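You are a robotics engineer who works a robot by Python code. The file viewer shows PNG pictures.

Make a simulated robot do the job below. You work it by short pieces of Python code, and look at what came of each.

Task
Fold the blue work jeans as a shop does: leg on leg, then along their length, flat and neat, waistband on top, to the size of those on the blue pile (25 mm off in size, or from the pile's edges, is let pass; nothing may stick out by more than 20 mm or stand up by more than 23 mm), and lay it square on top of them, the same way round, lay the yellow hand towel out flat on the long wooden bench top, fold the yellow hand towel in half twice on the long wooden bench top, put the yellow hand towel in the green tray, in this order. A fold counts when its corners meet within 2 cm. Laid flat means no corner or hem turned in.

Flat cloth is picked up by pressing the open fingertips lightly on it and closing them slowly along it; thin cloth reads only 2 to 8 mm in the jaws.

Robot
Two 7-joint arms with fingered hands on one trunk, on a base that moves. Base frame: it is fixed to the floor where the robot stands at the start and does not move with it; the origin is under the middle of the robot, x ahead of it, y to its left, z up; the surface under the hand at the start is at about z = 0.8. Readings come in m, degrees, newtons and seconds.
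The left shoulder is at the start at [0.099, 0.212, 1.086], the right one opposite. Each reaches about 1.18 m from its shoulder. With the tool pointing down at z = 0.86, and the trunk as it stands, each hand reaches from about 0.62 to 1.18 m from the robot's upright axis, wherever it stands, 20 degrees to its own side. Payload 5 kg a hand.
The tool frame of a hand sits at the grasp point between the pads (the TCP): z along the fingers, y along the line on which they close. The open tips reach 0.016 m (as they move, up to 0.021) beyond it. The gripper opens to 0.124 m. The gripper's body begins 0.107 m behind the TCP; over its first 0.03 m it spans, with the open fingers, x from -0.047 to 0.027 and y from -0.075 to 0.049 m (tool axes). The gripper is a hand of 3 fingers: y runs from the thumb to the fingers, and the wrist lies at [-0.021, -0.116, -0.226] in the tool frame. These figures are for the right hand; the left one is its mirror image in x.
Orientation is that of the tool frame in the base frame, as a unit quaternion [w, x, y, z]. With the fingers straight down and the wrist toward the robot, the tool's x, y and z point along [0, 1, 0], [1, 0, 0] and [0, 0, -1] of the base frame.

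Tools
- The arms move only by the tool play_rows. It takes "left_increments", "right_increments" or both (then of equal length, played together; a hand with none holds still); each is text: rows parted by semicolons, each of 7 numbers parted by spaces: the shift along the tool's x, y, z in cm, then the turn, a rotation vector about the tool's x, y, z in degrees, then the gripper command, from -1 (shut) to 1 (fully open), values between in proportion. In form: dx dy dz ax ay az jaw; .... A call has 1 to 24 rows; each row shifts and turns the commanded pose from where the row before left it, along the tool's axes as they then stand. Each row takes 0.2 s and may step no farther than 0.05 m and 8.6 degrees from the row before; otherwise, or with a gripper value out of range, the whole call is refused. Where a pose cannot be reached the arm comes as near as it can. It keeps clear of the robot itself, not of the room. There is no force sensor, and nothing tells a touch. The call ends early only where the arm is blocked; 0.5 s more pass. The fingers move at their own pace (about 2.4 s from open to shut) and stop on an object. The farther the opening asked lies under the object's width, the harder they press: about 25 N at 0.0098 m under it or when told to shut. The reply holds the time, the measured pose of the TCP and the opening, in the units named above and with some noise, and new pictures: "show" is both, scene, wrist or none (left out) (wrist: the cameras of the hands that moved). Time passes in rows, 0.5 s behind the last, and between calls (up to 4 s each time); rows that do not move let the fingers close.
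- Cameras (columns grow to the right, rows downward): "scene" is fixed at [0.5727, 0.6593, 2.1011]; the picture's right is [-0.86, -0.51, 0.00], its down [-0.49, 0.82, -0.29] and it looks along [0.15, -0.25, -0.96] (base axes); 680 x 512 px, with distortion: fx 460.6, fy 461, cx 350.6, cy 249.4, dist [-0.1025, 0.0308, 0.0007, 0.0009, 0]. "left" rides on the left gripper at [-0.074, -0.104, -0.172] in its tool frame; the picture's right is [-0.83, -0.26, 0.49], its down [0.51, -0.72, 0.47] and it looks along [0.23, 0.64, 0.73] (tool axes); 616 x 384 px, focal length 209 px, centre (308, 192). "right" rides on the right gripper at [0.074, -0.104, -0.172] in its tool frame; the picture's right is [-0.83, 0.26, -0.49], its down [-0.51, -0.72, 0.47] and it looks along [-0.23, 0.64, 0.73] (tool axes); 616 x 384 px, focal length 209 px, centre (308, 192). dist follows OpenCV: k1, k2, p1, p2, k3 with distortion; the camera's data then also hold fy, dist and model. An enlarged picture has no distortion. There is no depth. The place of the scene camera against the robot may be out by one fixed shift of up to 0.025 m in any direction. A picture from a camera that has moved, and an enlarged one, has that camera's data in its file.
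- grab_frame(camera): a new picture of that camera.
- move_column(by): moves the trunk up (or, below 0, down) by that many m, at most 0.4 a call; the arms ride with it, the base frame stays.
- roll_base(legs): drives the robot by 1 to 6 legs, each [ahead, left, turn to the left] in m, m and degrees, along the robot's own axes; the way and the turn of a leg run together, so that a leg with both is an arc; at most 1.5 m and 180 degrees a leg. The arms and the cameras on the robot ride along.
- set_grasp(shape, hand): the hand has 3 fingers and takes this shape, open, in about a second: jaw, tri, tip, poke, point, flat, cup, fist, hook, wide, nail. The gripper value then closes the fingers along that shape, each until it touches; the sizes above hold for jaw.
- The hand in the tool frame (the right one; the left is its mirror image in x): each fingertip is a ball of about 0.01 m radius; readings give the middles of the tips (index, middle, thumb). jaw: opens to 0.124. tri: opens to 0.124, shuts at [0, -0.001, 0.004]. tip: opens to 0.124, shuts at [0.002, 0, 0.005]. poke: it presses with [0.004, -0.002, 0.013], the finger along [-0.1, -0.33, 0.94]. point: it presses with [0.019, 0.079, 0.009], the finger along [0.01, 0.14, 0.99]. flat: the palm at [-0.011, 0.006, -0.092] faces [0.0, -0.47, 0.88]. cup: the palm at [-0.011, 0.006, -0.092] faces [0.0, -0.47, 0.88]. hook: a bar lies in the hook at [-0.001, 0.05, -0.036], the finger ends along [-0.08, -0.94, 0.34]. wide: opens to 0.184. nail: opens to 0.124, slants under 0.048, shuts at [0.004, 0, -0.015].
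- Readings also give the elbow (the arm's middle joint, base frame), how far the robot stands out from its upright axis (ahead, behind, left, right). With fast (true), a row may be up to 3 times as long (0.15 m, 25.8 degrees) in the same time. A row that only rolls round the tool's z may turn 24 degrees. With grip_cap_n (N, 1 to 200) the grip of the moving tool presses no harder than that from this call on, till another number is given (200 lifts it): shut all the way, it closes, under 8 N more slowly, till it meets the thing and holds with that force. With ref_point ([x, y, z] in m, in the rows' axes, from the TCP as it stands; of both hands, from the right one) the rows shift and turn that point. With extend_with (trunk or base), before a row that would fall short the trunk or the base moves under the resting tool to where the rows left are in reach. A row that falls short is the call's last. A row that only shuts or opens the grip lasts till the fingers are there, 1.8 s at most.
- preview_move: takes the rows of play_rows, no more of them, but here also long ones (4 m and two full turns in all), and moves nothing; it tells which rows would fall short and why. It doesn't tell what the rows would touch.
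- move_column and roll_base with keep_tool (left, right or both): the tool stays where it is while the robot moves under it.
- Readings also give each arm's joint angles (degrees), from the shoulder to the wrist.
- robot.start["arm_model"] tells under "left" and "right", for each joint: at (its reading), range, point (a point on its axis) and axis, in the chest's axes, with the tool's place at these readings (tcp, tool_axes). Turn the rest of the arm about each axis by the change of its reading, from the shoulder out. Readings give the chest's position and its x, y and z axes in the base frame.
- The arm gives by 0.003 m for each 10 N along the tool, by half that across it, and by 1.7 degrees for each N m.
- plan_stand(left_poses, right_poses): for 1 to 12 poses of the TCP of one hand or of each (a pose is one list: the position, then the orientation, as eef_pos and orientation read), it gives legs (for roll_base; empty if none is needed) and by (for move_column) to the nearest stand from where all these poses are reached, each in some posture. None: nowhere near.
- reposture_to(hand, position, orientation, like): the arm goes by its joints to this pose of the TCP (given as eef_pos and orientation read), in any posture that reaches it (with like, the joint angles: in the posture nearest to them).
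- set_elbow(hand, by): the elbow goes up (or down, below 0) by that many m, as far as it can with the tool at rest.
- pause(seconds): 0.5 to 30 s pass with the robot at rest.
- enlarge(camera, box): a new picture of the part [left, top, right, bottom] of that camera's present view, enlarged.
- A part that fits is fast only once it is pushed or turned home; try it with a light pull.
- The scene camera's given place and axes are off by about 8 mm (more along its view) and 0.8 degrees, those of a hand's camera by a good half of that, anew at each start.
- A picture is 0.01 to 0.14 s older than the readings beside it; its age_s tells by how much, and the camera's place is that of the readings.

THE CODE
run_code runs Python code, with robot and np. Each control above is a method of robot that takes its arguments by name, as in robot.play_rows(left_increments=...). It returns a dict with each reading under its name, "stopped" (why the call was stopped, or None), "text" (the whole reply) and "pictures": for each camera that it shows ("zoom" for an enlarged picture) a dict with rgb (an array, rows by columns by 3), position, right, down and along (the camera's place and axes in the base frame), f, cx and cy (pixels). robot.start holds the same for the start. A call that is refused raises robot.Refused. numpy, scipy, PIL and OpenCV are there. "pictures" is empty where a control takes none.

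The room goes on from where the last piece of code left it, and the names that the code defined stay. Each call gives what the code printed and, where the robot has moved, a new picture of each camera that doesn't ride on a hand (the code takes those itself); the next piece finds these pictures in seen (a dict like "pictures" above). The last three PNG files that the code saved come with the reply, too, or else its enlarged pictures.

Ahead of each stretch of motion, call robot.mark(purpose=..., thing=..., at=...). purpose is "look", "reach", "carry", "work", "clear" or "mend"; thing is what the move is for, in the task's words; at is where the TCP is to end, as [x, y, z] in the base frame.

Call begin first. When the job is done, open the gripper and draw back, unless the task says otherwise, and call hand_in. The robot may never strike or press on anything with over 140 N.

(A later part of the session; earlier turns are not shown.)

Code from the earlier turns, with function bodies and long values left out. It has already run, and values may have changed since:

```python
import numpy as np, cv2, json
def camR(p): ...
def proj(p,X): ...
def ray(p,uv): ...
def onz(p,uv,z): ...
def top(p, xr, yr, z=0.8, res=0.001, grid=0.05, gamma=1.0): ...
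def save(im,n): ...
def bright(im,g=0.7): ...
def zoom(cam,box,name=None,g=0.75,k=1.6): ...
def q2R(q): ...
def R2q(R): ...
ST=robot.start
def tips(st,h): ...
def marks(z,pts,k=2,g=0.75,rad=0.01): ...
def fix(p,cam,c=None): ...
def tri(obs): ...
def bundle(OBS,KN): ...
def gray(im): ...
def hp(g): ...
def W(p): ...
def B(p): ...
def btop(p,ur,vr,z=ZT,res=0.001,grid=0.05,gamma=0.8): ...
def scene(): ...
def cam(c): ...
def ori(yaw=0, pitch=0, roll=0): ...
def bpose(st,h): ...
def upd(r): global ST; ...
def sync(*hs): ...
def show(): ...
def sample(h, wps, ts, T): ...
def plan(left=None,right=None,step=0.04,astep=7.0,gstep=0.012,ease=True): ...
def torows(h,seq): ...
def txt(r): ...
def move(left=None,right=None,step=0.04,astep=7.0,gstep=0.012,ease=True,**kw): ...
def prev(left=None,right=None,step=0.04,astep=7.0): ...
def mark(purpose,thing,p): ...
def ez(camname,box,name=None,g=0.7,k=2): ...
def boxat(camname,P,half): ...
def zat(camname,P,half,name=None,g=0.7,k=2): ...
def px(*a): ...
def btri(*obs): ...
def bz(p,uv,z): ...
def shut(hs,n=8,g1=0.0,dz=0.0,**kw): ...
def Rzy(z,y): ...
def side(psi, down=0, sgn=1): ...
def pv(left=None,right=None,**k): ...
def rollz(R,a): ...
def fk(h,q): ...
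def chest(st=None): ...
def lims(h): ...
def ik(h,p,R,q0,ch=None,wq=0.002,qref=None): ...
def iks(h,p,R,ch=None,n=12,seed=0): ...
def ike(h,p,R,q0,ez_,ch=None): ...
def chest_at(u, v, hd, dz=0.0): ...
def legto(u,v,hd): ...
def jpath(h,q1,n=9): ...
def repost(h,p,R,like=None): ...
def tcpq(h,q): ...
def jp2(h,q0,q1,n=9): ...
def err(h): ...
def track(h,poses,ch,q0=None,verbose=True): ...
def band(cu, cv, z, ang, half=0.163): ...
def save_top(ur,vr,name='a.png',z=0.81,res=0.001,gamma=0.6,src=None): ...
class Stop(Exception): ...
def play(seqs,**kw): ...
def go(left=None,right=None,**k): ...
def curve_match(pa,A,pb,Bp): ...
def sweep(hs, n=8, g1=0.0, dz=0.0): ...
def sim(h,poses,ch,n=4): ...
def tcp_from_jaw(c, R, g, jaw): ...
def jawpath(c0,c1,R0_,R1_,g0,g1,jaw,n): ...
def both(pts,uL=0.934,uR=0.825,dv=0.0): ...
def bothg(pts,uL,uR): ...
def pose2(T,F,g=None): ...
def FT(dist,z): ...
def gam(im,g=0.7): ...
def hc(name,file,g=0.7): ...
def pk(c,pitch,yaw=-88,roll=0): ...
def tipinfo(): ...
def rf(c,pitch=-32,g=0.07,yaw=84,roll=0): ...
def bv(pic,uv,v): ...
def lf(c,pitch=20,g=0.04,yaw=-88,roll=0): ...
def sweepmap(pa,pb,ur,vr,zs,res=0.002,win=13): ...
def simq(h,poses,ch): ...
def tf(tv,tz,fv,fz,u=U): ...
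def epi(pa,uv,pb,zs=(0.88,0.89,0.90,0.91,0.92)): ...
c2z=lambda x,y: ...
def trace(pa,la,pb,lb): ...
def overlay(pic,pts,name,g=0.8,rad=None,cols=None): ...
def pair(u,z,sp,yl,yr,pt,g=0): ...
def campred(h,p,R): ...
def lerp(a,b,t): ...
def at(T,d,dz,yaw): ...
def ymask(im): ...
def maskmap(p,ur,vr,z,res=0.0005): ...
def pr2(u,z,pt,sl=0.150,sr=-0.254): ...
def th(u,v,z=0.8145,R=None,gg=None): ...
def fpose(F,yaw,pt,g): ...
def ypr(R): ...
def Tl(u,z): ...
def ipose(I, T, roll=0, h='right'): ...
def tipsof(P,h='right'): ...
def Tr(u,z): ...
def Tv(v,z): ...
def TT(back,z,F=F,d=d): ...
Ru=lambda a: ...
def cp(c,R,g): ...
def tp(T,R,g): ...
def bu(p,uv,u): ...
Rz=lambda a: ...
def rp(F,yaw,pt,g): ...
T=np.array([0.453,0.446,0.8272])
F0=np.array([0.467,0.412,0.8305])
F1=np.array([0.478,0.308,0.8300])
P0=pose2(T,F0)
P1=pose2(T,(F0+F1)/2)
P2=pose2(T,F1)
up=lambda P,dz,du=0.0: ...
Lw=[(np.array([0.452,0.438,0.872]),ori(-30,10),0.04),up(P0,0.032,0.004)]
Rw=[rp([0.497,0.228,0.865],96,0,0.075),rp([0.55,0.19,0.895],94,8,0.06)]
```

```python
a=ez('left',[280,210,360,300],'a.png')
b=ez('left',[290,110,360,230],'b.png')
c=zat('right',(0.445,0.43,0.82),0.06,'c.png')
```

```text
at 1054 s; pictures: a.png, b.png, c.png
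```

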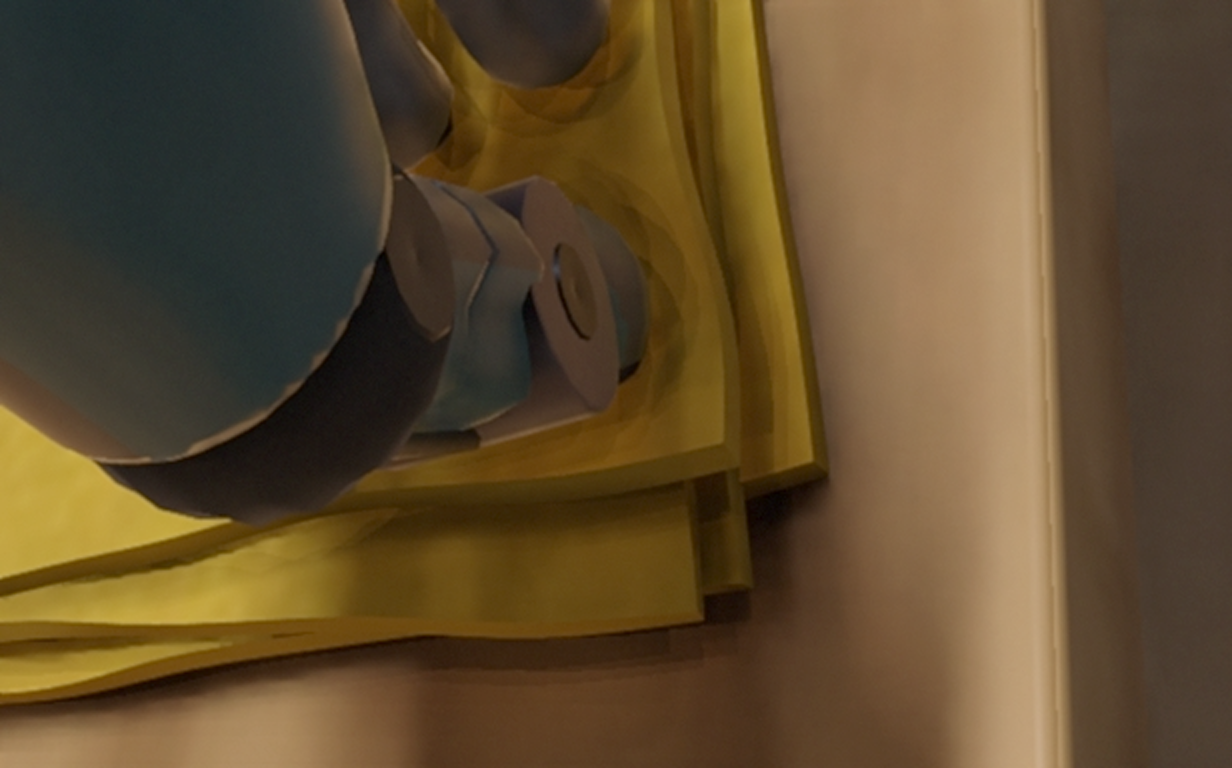

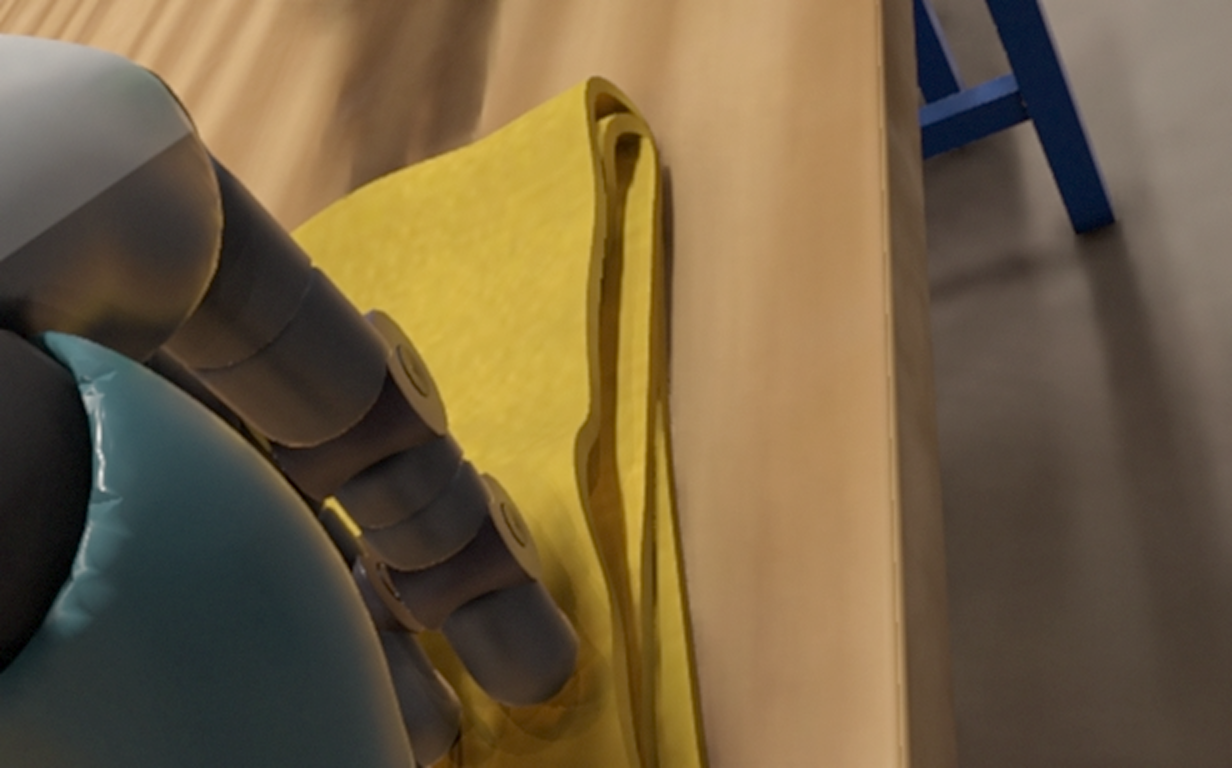

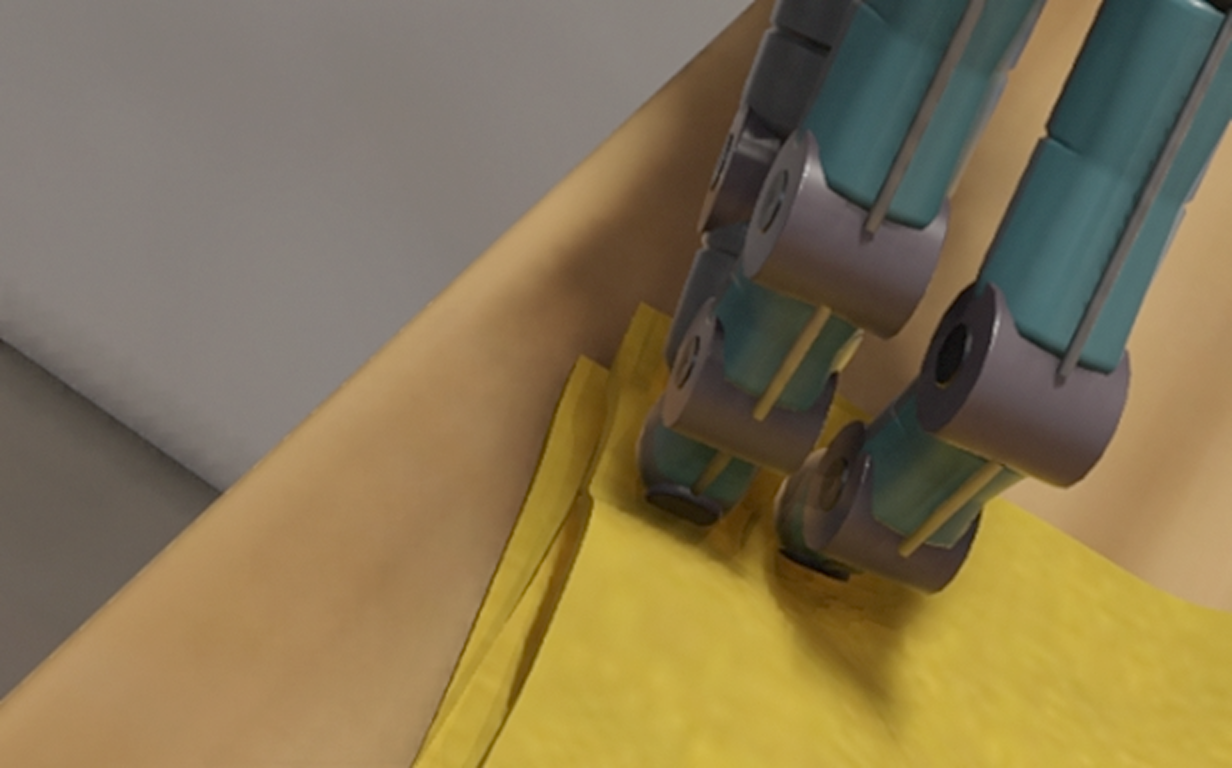

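```python
for n,uv,z in [('L1',(826,475),0.802),('L2',(751,587),0.806),('L3',(703,622),0.811),('L4',(738,468),0.818)]:
    print(n,[bz(a,uv,zz).round(4) for zz in (z-0.003,z,z+0.003)])
print(B(a['position']))
print(btri((a,(815,462)),(c,(582,356))))
print(btri((a,(745,580)),(c,(641,303))))
print(btri((a,(698,612)),(c,(641,303))))
```

```text
L1 [array([0.4312, 0.4543, 0.799 ]), array([0.4298, 0.4554, 0.802 ]), array([0.4284, 0.4565, 0.805 ])]
L2 [array([0.4377, 0.4675, 0.803 ]), array([0.4362, 0.4684, 0.806 ]), array([0.4346, 0.4693, 0.809 ])]
L3 [array([0.4405, 0.4725, 0.808 ]), array([0.4389, 0.4733, 0.811 ]), array([0.4372, 0.4741, 0.814 ])]
L4 [array([0.4339, 0.4589, 0.815 ]), array([0.4323, 0.46  , 0.818 ]), array([0.4307, 0.4611, 0.821 ])]
[0.3432 0.5217 0.9846]
(array([0.4318, 0.4552, 0.8047]), [array([-16.,   4.]), array([-11.,  -2.])])
(array([0.4351, 0.4696, 0.8116]), [array([-10.,   2.]), array([-6., -1.])])
(array([0.4373, 0.4722, 0.8117]), [array([16., -4.]), array([10.,  1.])])
at 1054 s; pictures: none, as the robot has not moved
```

```python
Pl=up(P0,0.03)
mark('clear','yellow hand towel',Pl[0])
go(left=[up(P0,0.006),Pl],step=0.006)
show()
a=ez('left',[270,200,350,290],'a.png')
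b=ez('left',[280,110,360,240],'b.png')
c=zat('right',(0.445,0.43,0.82),0.06,'c.png')
```

```text
left p [0.459  0.4298 0.8618] err [-0.8  0.3 -1. ] ang 0.5 open 0.0172 q [73.4, 47.6, -39.1, 107.0, 83.5, -67.4, -27.9] elb [0.08 0.83 0.95]
right p [0.5527 0.1504 0.8942] err [-0.1  0.6 -0.2] ang 0.3 open 0.0597 q [98.9, 39.4, -62.1, 79.6, 109.0, -76.0, -60.8] elb [ 0.2  -0.22  1.05]
base [-0.2475  0.2734] 0.6000000000000014 trunk [-0.371, 0.192] t 1055.2 stopped None
at 1055 s; pictures: scene, a.png, b.png, c.png
```

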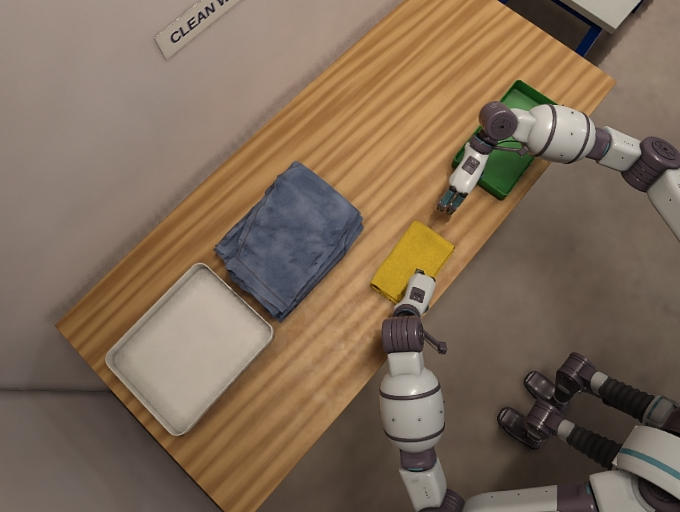

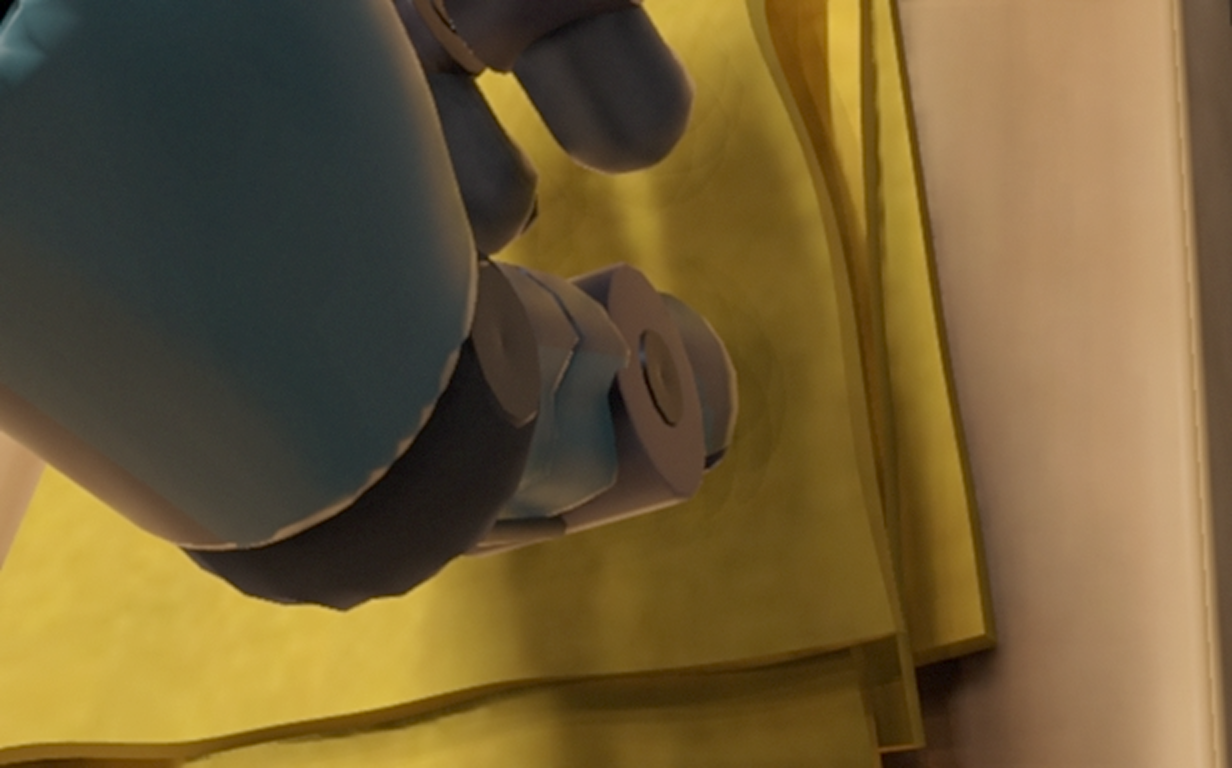

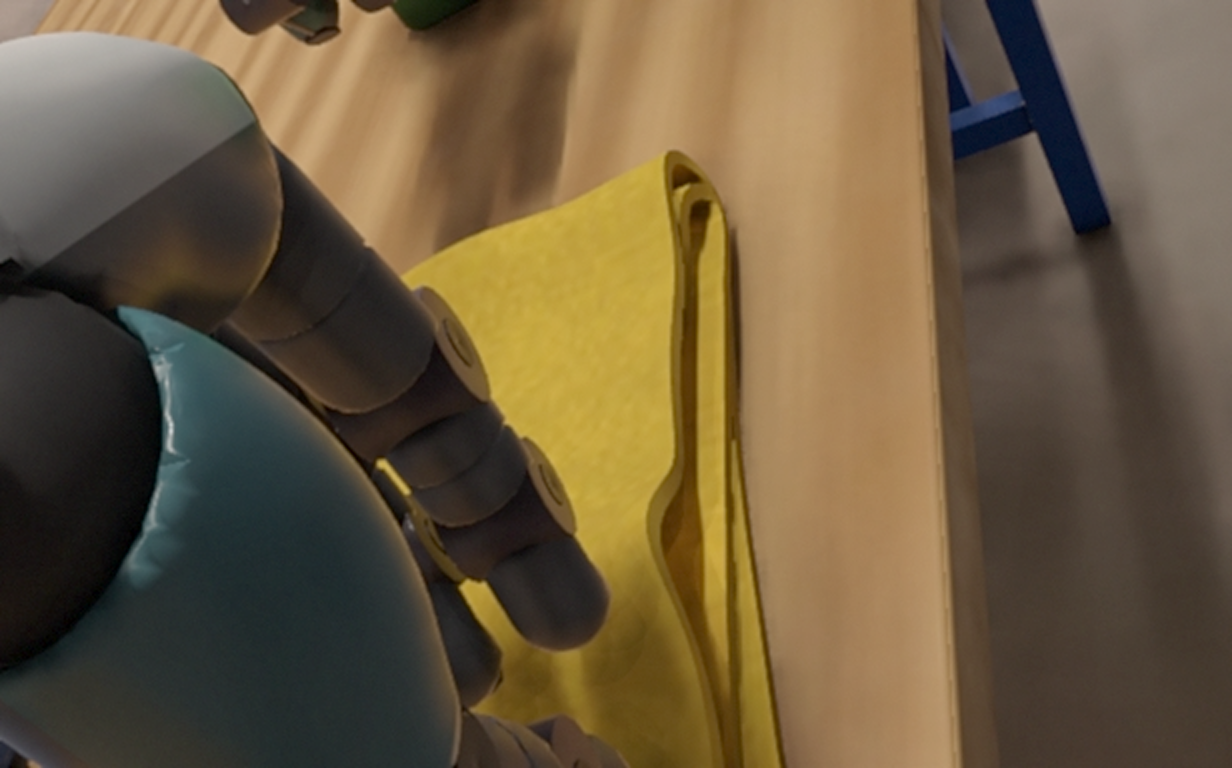

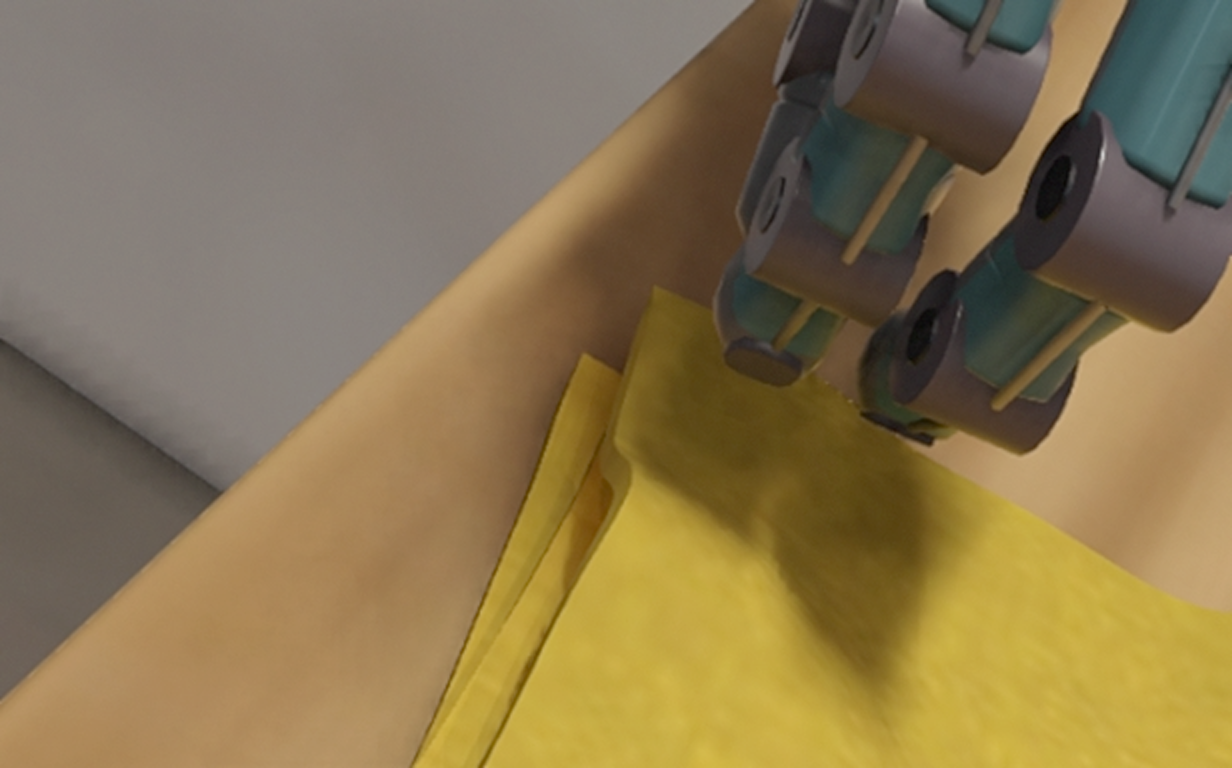

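```python
a=ez('left',[290,250,360,310],'a.png')
b=ez('left',[300,125,350,165],'b.png')
d=zat('right',(0.475,0.235,0.82),0.05,'c.png')
```

```text
at 1055 s; pictures: a.png, b.png, c.png
```

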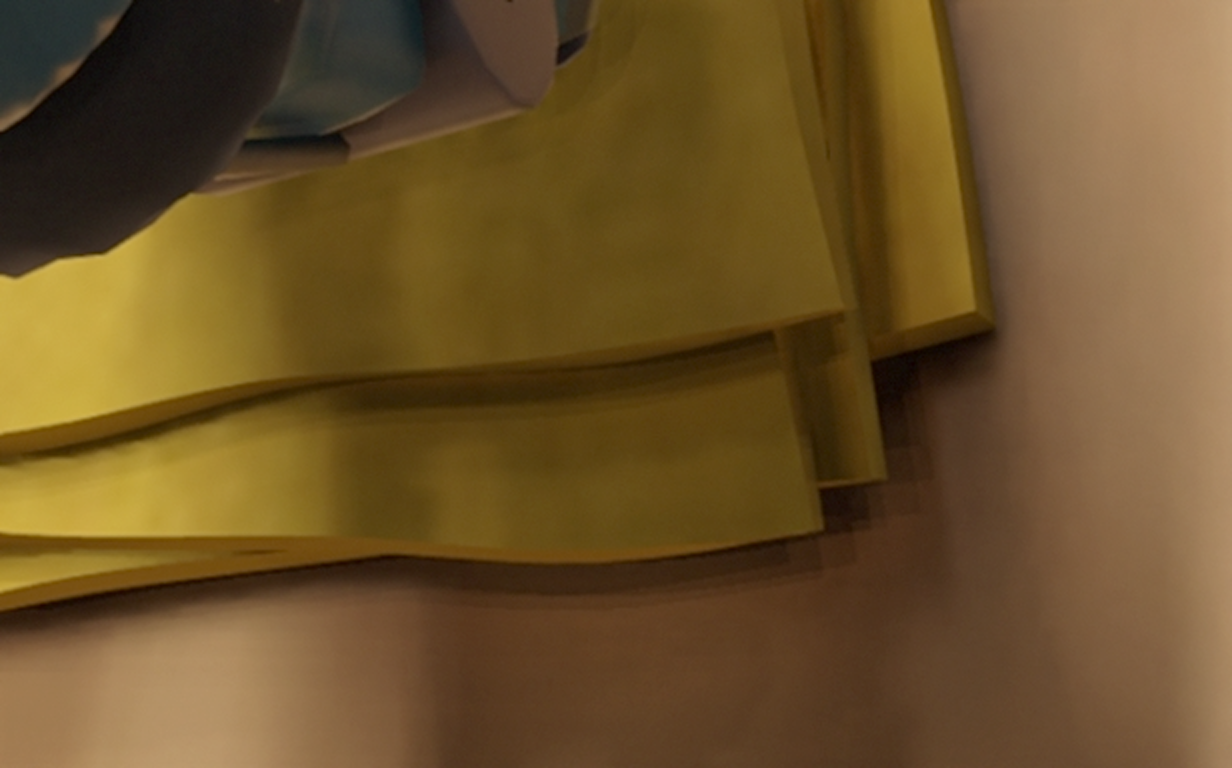

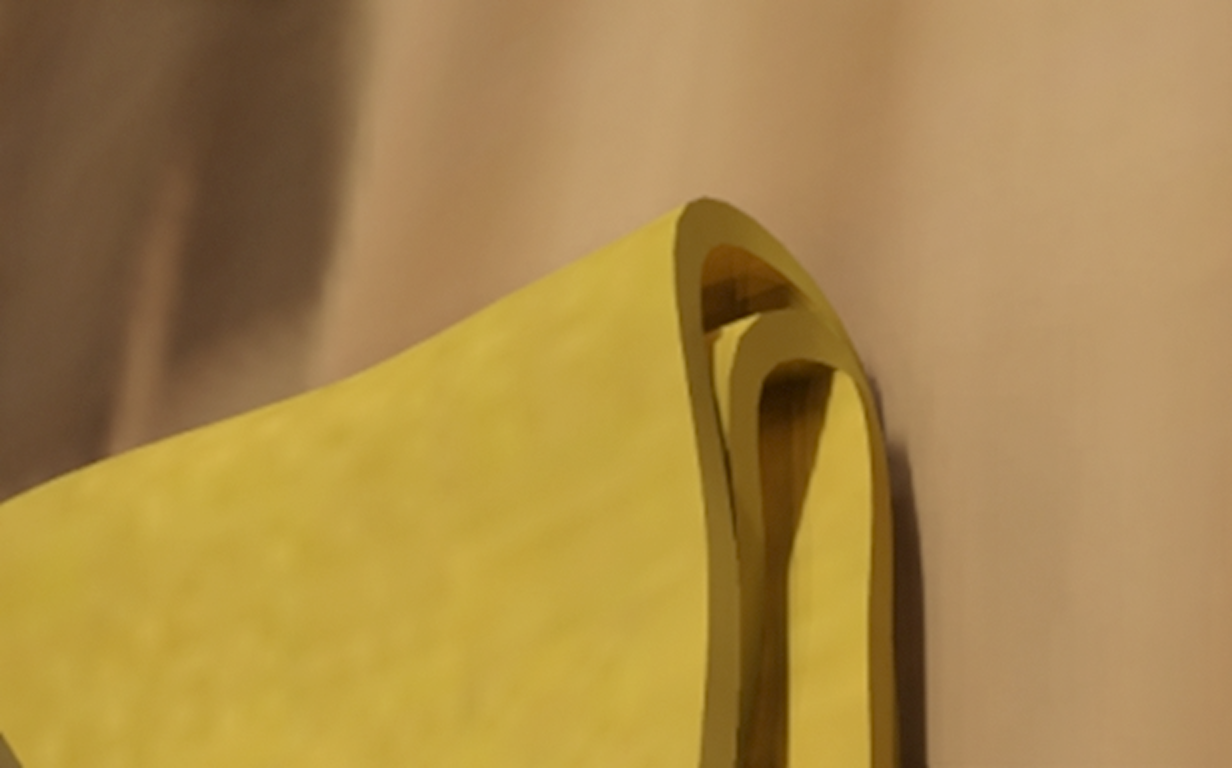

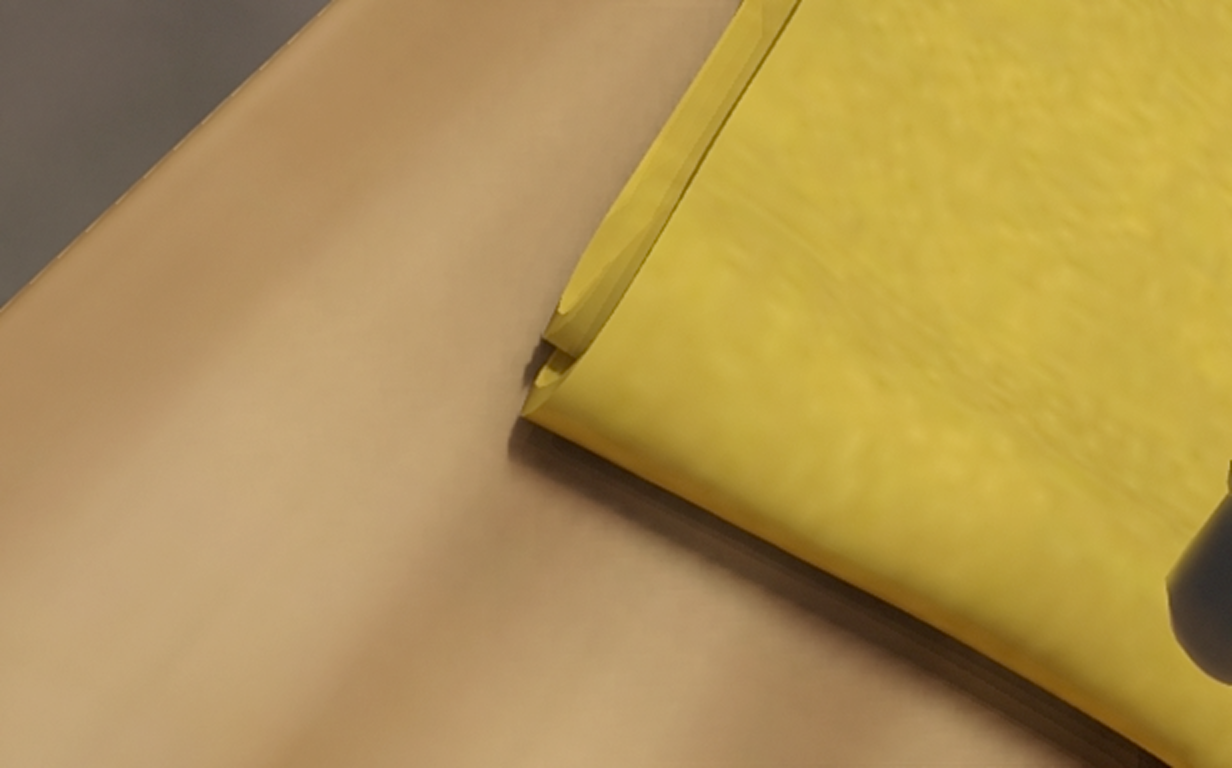

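```python
print(btri((a,(975,311)),(c,(584,353))))
print(btri((a,(838,311)),(c,(655,286))))
for n,uv,z in [('L1',(975,311),0.8055),('L2',(872,478),0.810),('L3',(812,530),0.8145),('L4',(838,311),0.822)]:
    print(n,[bz(a,uv,zz).round(4) for zz in (z-0.003,z,z+0.003)])
print('outer apex',btri((b,(760,228)),(d,(523,414))))
print('inner apex',btri((b,(800,310)),(d,(541,337))))
print(B(d['position']),B(b['position']))
for h in ('left','right'): print(h,[B(t).round(4) for t in tips(ST,h)])
```

```text
(array([0.4322, 0.4556, 0.8054]), [array([-18.,   4.]), array([-9., -2.])])
(array([0.4366, 0.4601, 0.8207]), [array([-16.,   3.]), array([-7., -1.])])
L1 [array([0.4319, 0.4544, 0.8025]), array([0.4306, 0.4553, 0.8055]), array([0.4294, 0.4563, 0.8085])]
L2 [array([0.4384, 0.4683, 0.807 ]), array([0.437 , 0.4691, 0.81  ]), array([0.4356, 0.4698, 0.813 ])]
L3 [array([0.4411, 0.4732, 0.8115]), array([0.4396, 0.4739, 0.8145]), array([0.4382, 0.4746, 0.8175])]
L4 [array([0.4361, 0.4593, 0.819 ]), array([0.4346, 0.4603, 0.822 ]), array([0.4332, 0.4612, 0.825 ])]
outer apex (array([0.467 , 0.2266, 0.8154]), [array([ 0., -0.]), array([ 0., -0.])])
inner apex (array([0.4626, 0.2398, 0.8149]), [array([-3.,  1.]), array([-2., -1.])])
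[0.4829 0.0198 1.0557] [0.3424 0.5208 1.0123]
left [array([0.4591, 0.4099, 0.8593]), array([0.4814, 0.419 , 0.8595]), array([0.4516, 0.4472, 0.8555])]
right [array([0.5416, 0.1898, 0.8944]), array([0.5644, 0.1918, 0.8938]), array([0.5563, 0.1112, 0.8848])]
at 1055 s; pictures: none, as the robot has not moved
```

```python
a=zat('left',(0.58,0.47,0.815),0.035,'a.png')
b=zat('scene',(0.55,0.47,0.815),0.07,'b.png')
c=zat('right',(0.56,0.25,0.82),0.08,'c.png')
```

```text
at 1055 s; pictures: a.png, b.png, c.png
```

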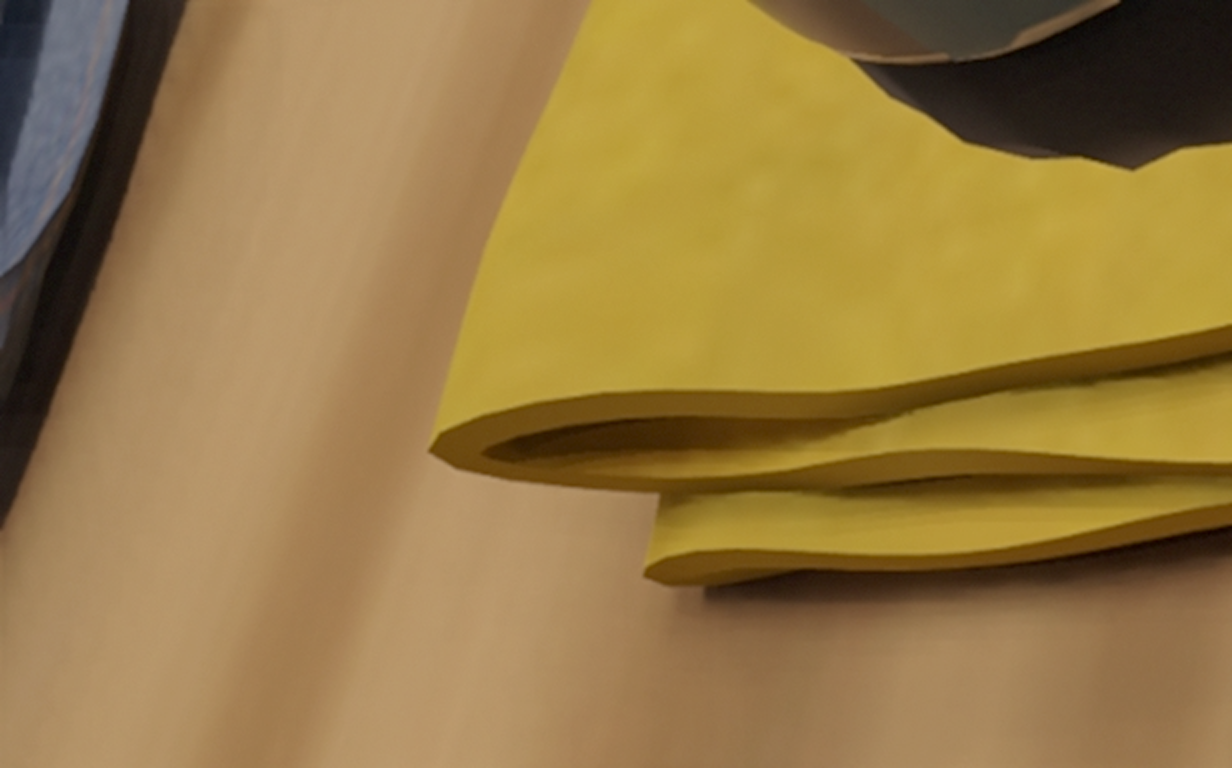

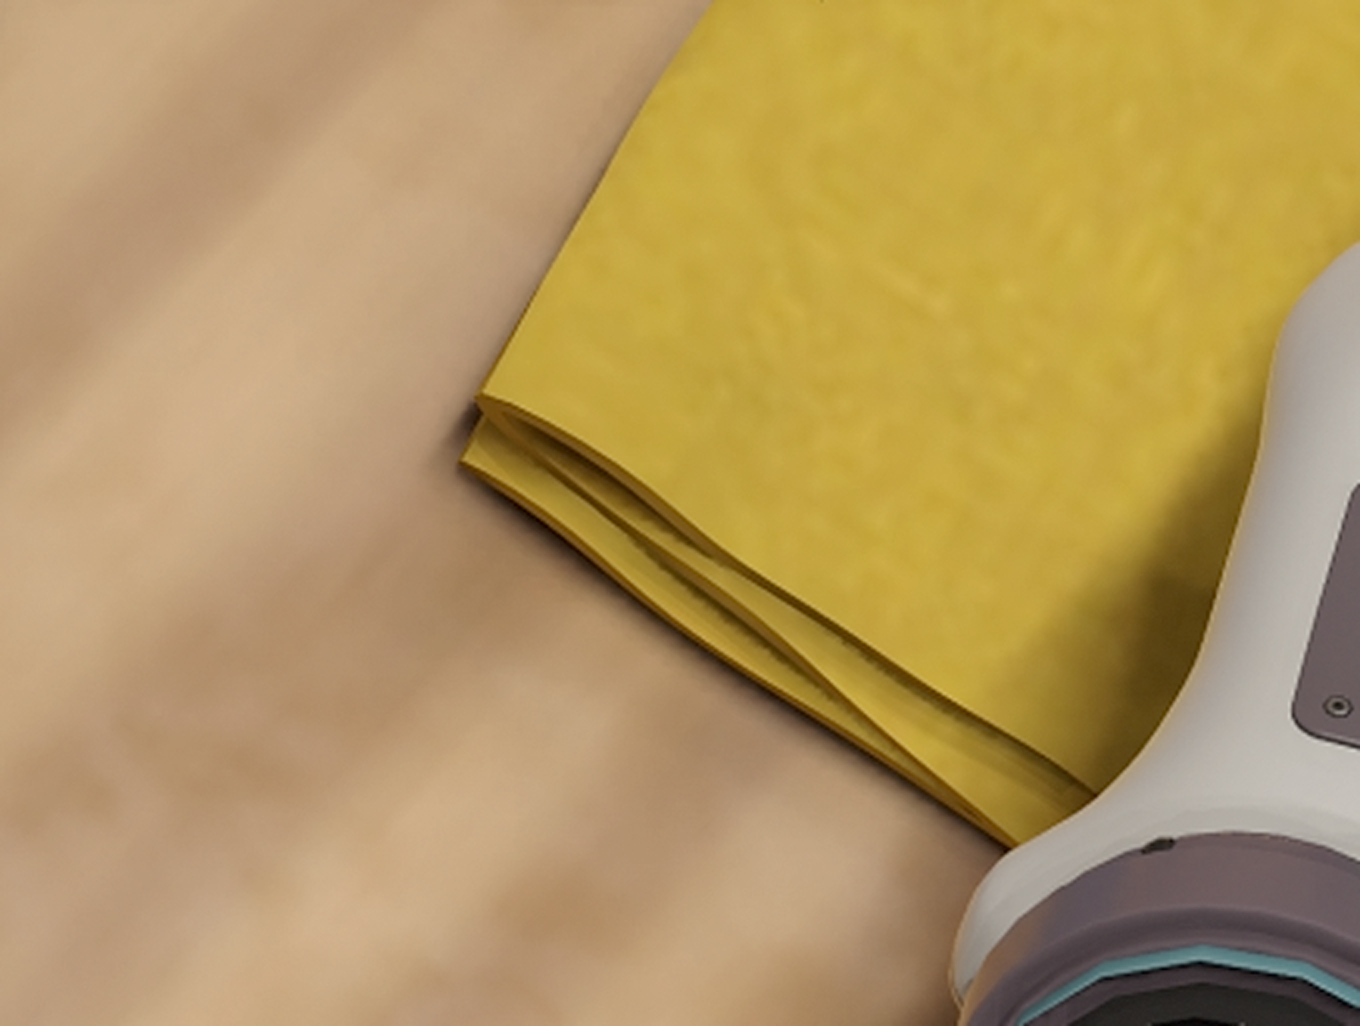

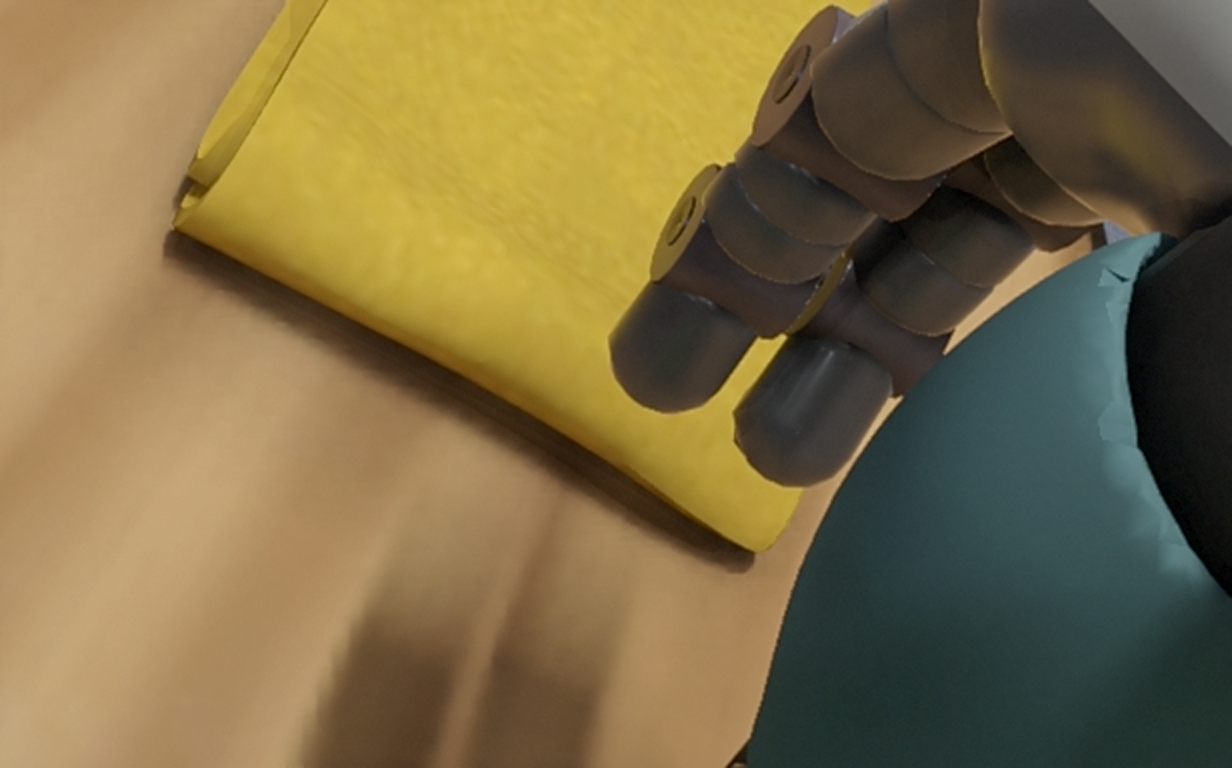

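```python
print('top far',btri((a,(430,450)),(b,(476,400))))
print('bot far',btri((a,(643,575)),(b,(459,461))))
for uv in [(174,226),(300,291),(450,372),(600,460),(757,552)]:
    print(uv,bz(c,uv,0.8135).round(4))
```

```text
top far (array([0.5803, 0.4798, 0.8326]), [array([-1.,  5.]), array([ 1., -2.])])
bot far (array([0.5794, 0.4833, 0.8068]), [array([ 1., -4.]), array([-2.,  2.])])
(174, 226) [0.467  0.2284 0.8135]
(300, 291) [0.4936 0.2316 0.8135]
(450, 372) [0.5272 0.2348 0.8135]
(600, 460) [0.5632 0.2366 0.8135]
(757, 552) [0.6027 0.2386 0.8135]
at 1055 s; pictures: none, as the robot has not moved
```

```python
F0=np.array([0.500,0.263,0.8315]); dv=np.array([np.cos(np.radians(96)),np.sin(np.radians(96)),0])
A0=fpose(F0+[0,0,0.025],96,8,0.06); A1=fpose(F0,96,8,0.06); A2=fpose(F0-dv*0.008,96,8,0.06)
print(pv(right=[A0,A1,A2]))
mark('work','yellow hand towel',A2[0])
go(right=[A0],step=0.02)
go(right=[A1],step=0.005)
print([B(t).round(4) for t in tips(ST,'right')])
b=ez('left',[280,110,360,240],'b.png')
go(right=[A2],step=0.002)
print([B(t).round(4) for t in tips(ST,'right')])
a=ez('left',[290,250,360,310],'a.png')
c=ez('left',[280,110,360,240],'c.png')
```

```text
5 rows: every row is in reach
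[array([0.4928, 0.2645, 0.8308]), array([0.5156, 0.2672, 0.8302]), array([0.5095, 0.1858, 0.8209])]
[array([0.4934, 0.255 , 0.831 ]), array([0.5162, 0.2576, 0.8305]), array([0.5099, 0.1762, 0.8211])]
at 1060 s; pictures: scene, b.png, a.png, c.png
```

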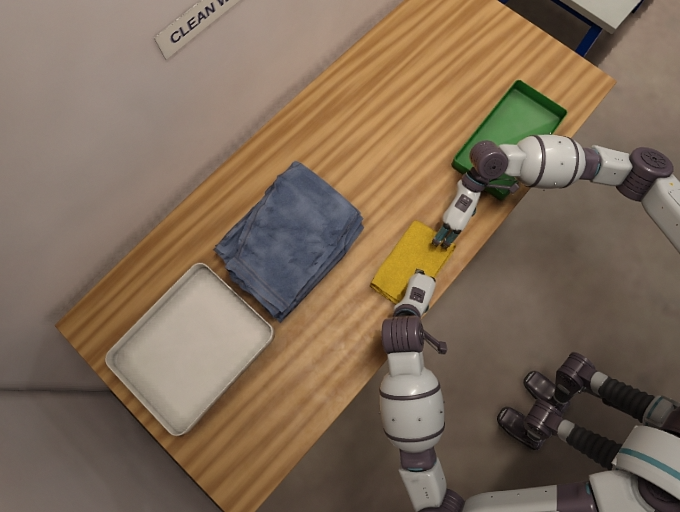

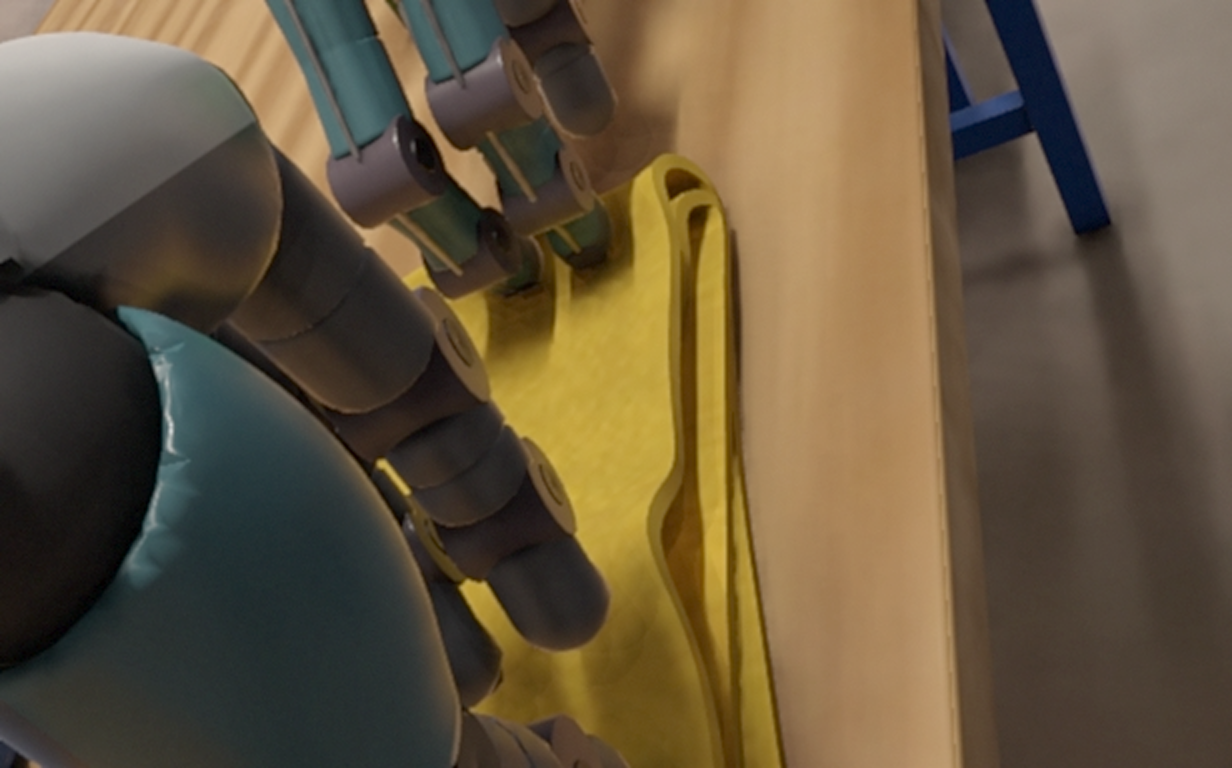

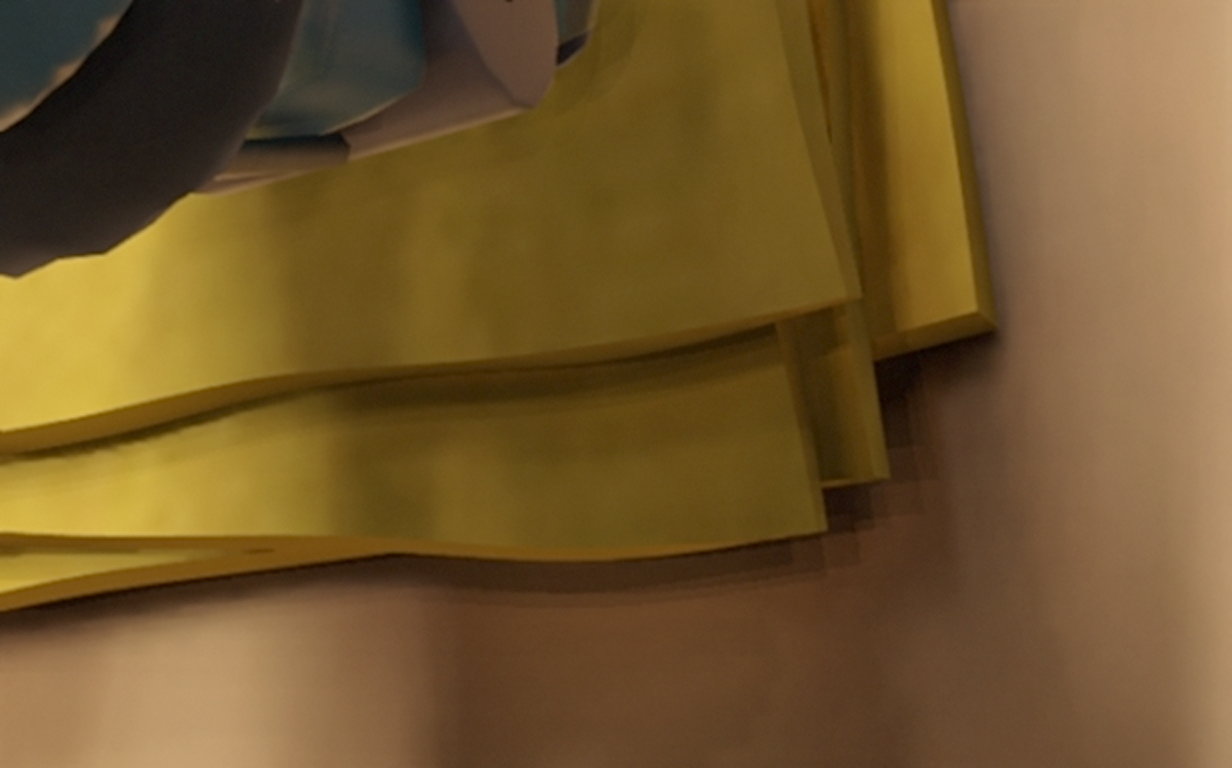

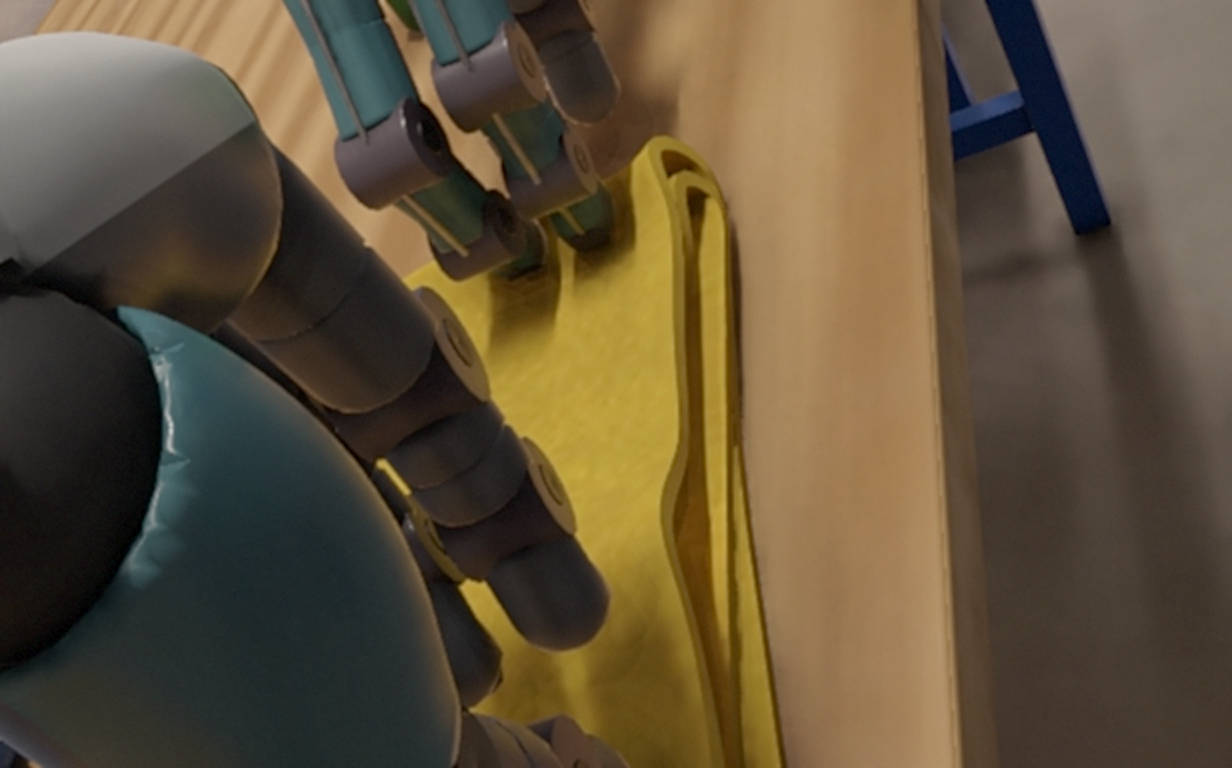

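```python
A3=fpose(F0-dv*0.015,96,8,0.06)
go(right=[A3],step=0.002)
print([B(t).round(4) for t in tips(ST,'right')])
a=ez('left',[290,250,360,310],'a.png')
c=ez('left',[280,110,360,240],'c.png')
b=zat('left',(0.58,0.47,0.815),0.035,'b.png')
```

```text
[array([0.4928, 0.2478, 0.8313]), array([0.5161, 0.2506, 0.8308]), array([0.509 , 0.1699, 0.8215])]
at 1061 s; pictures: scene, a.png, c.png, b.png
```

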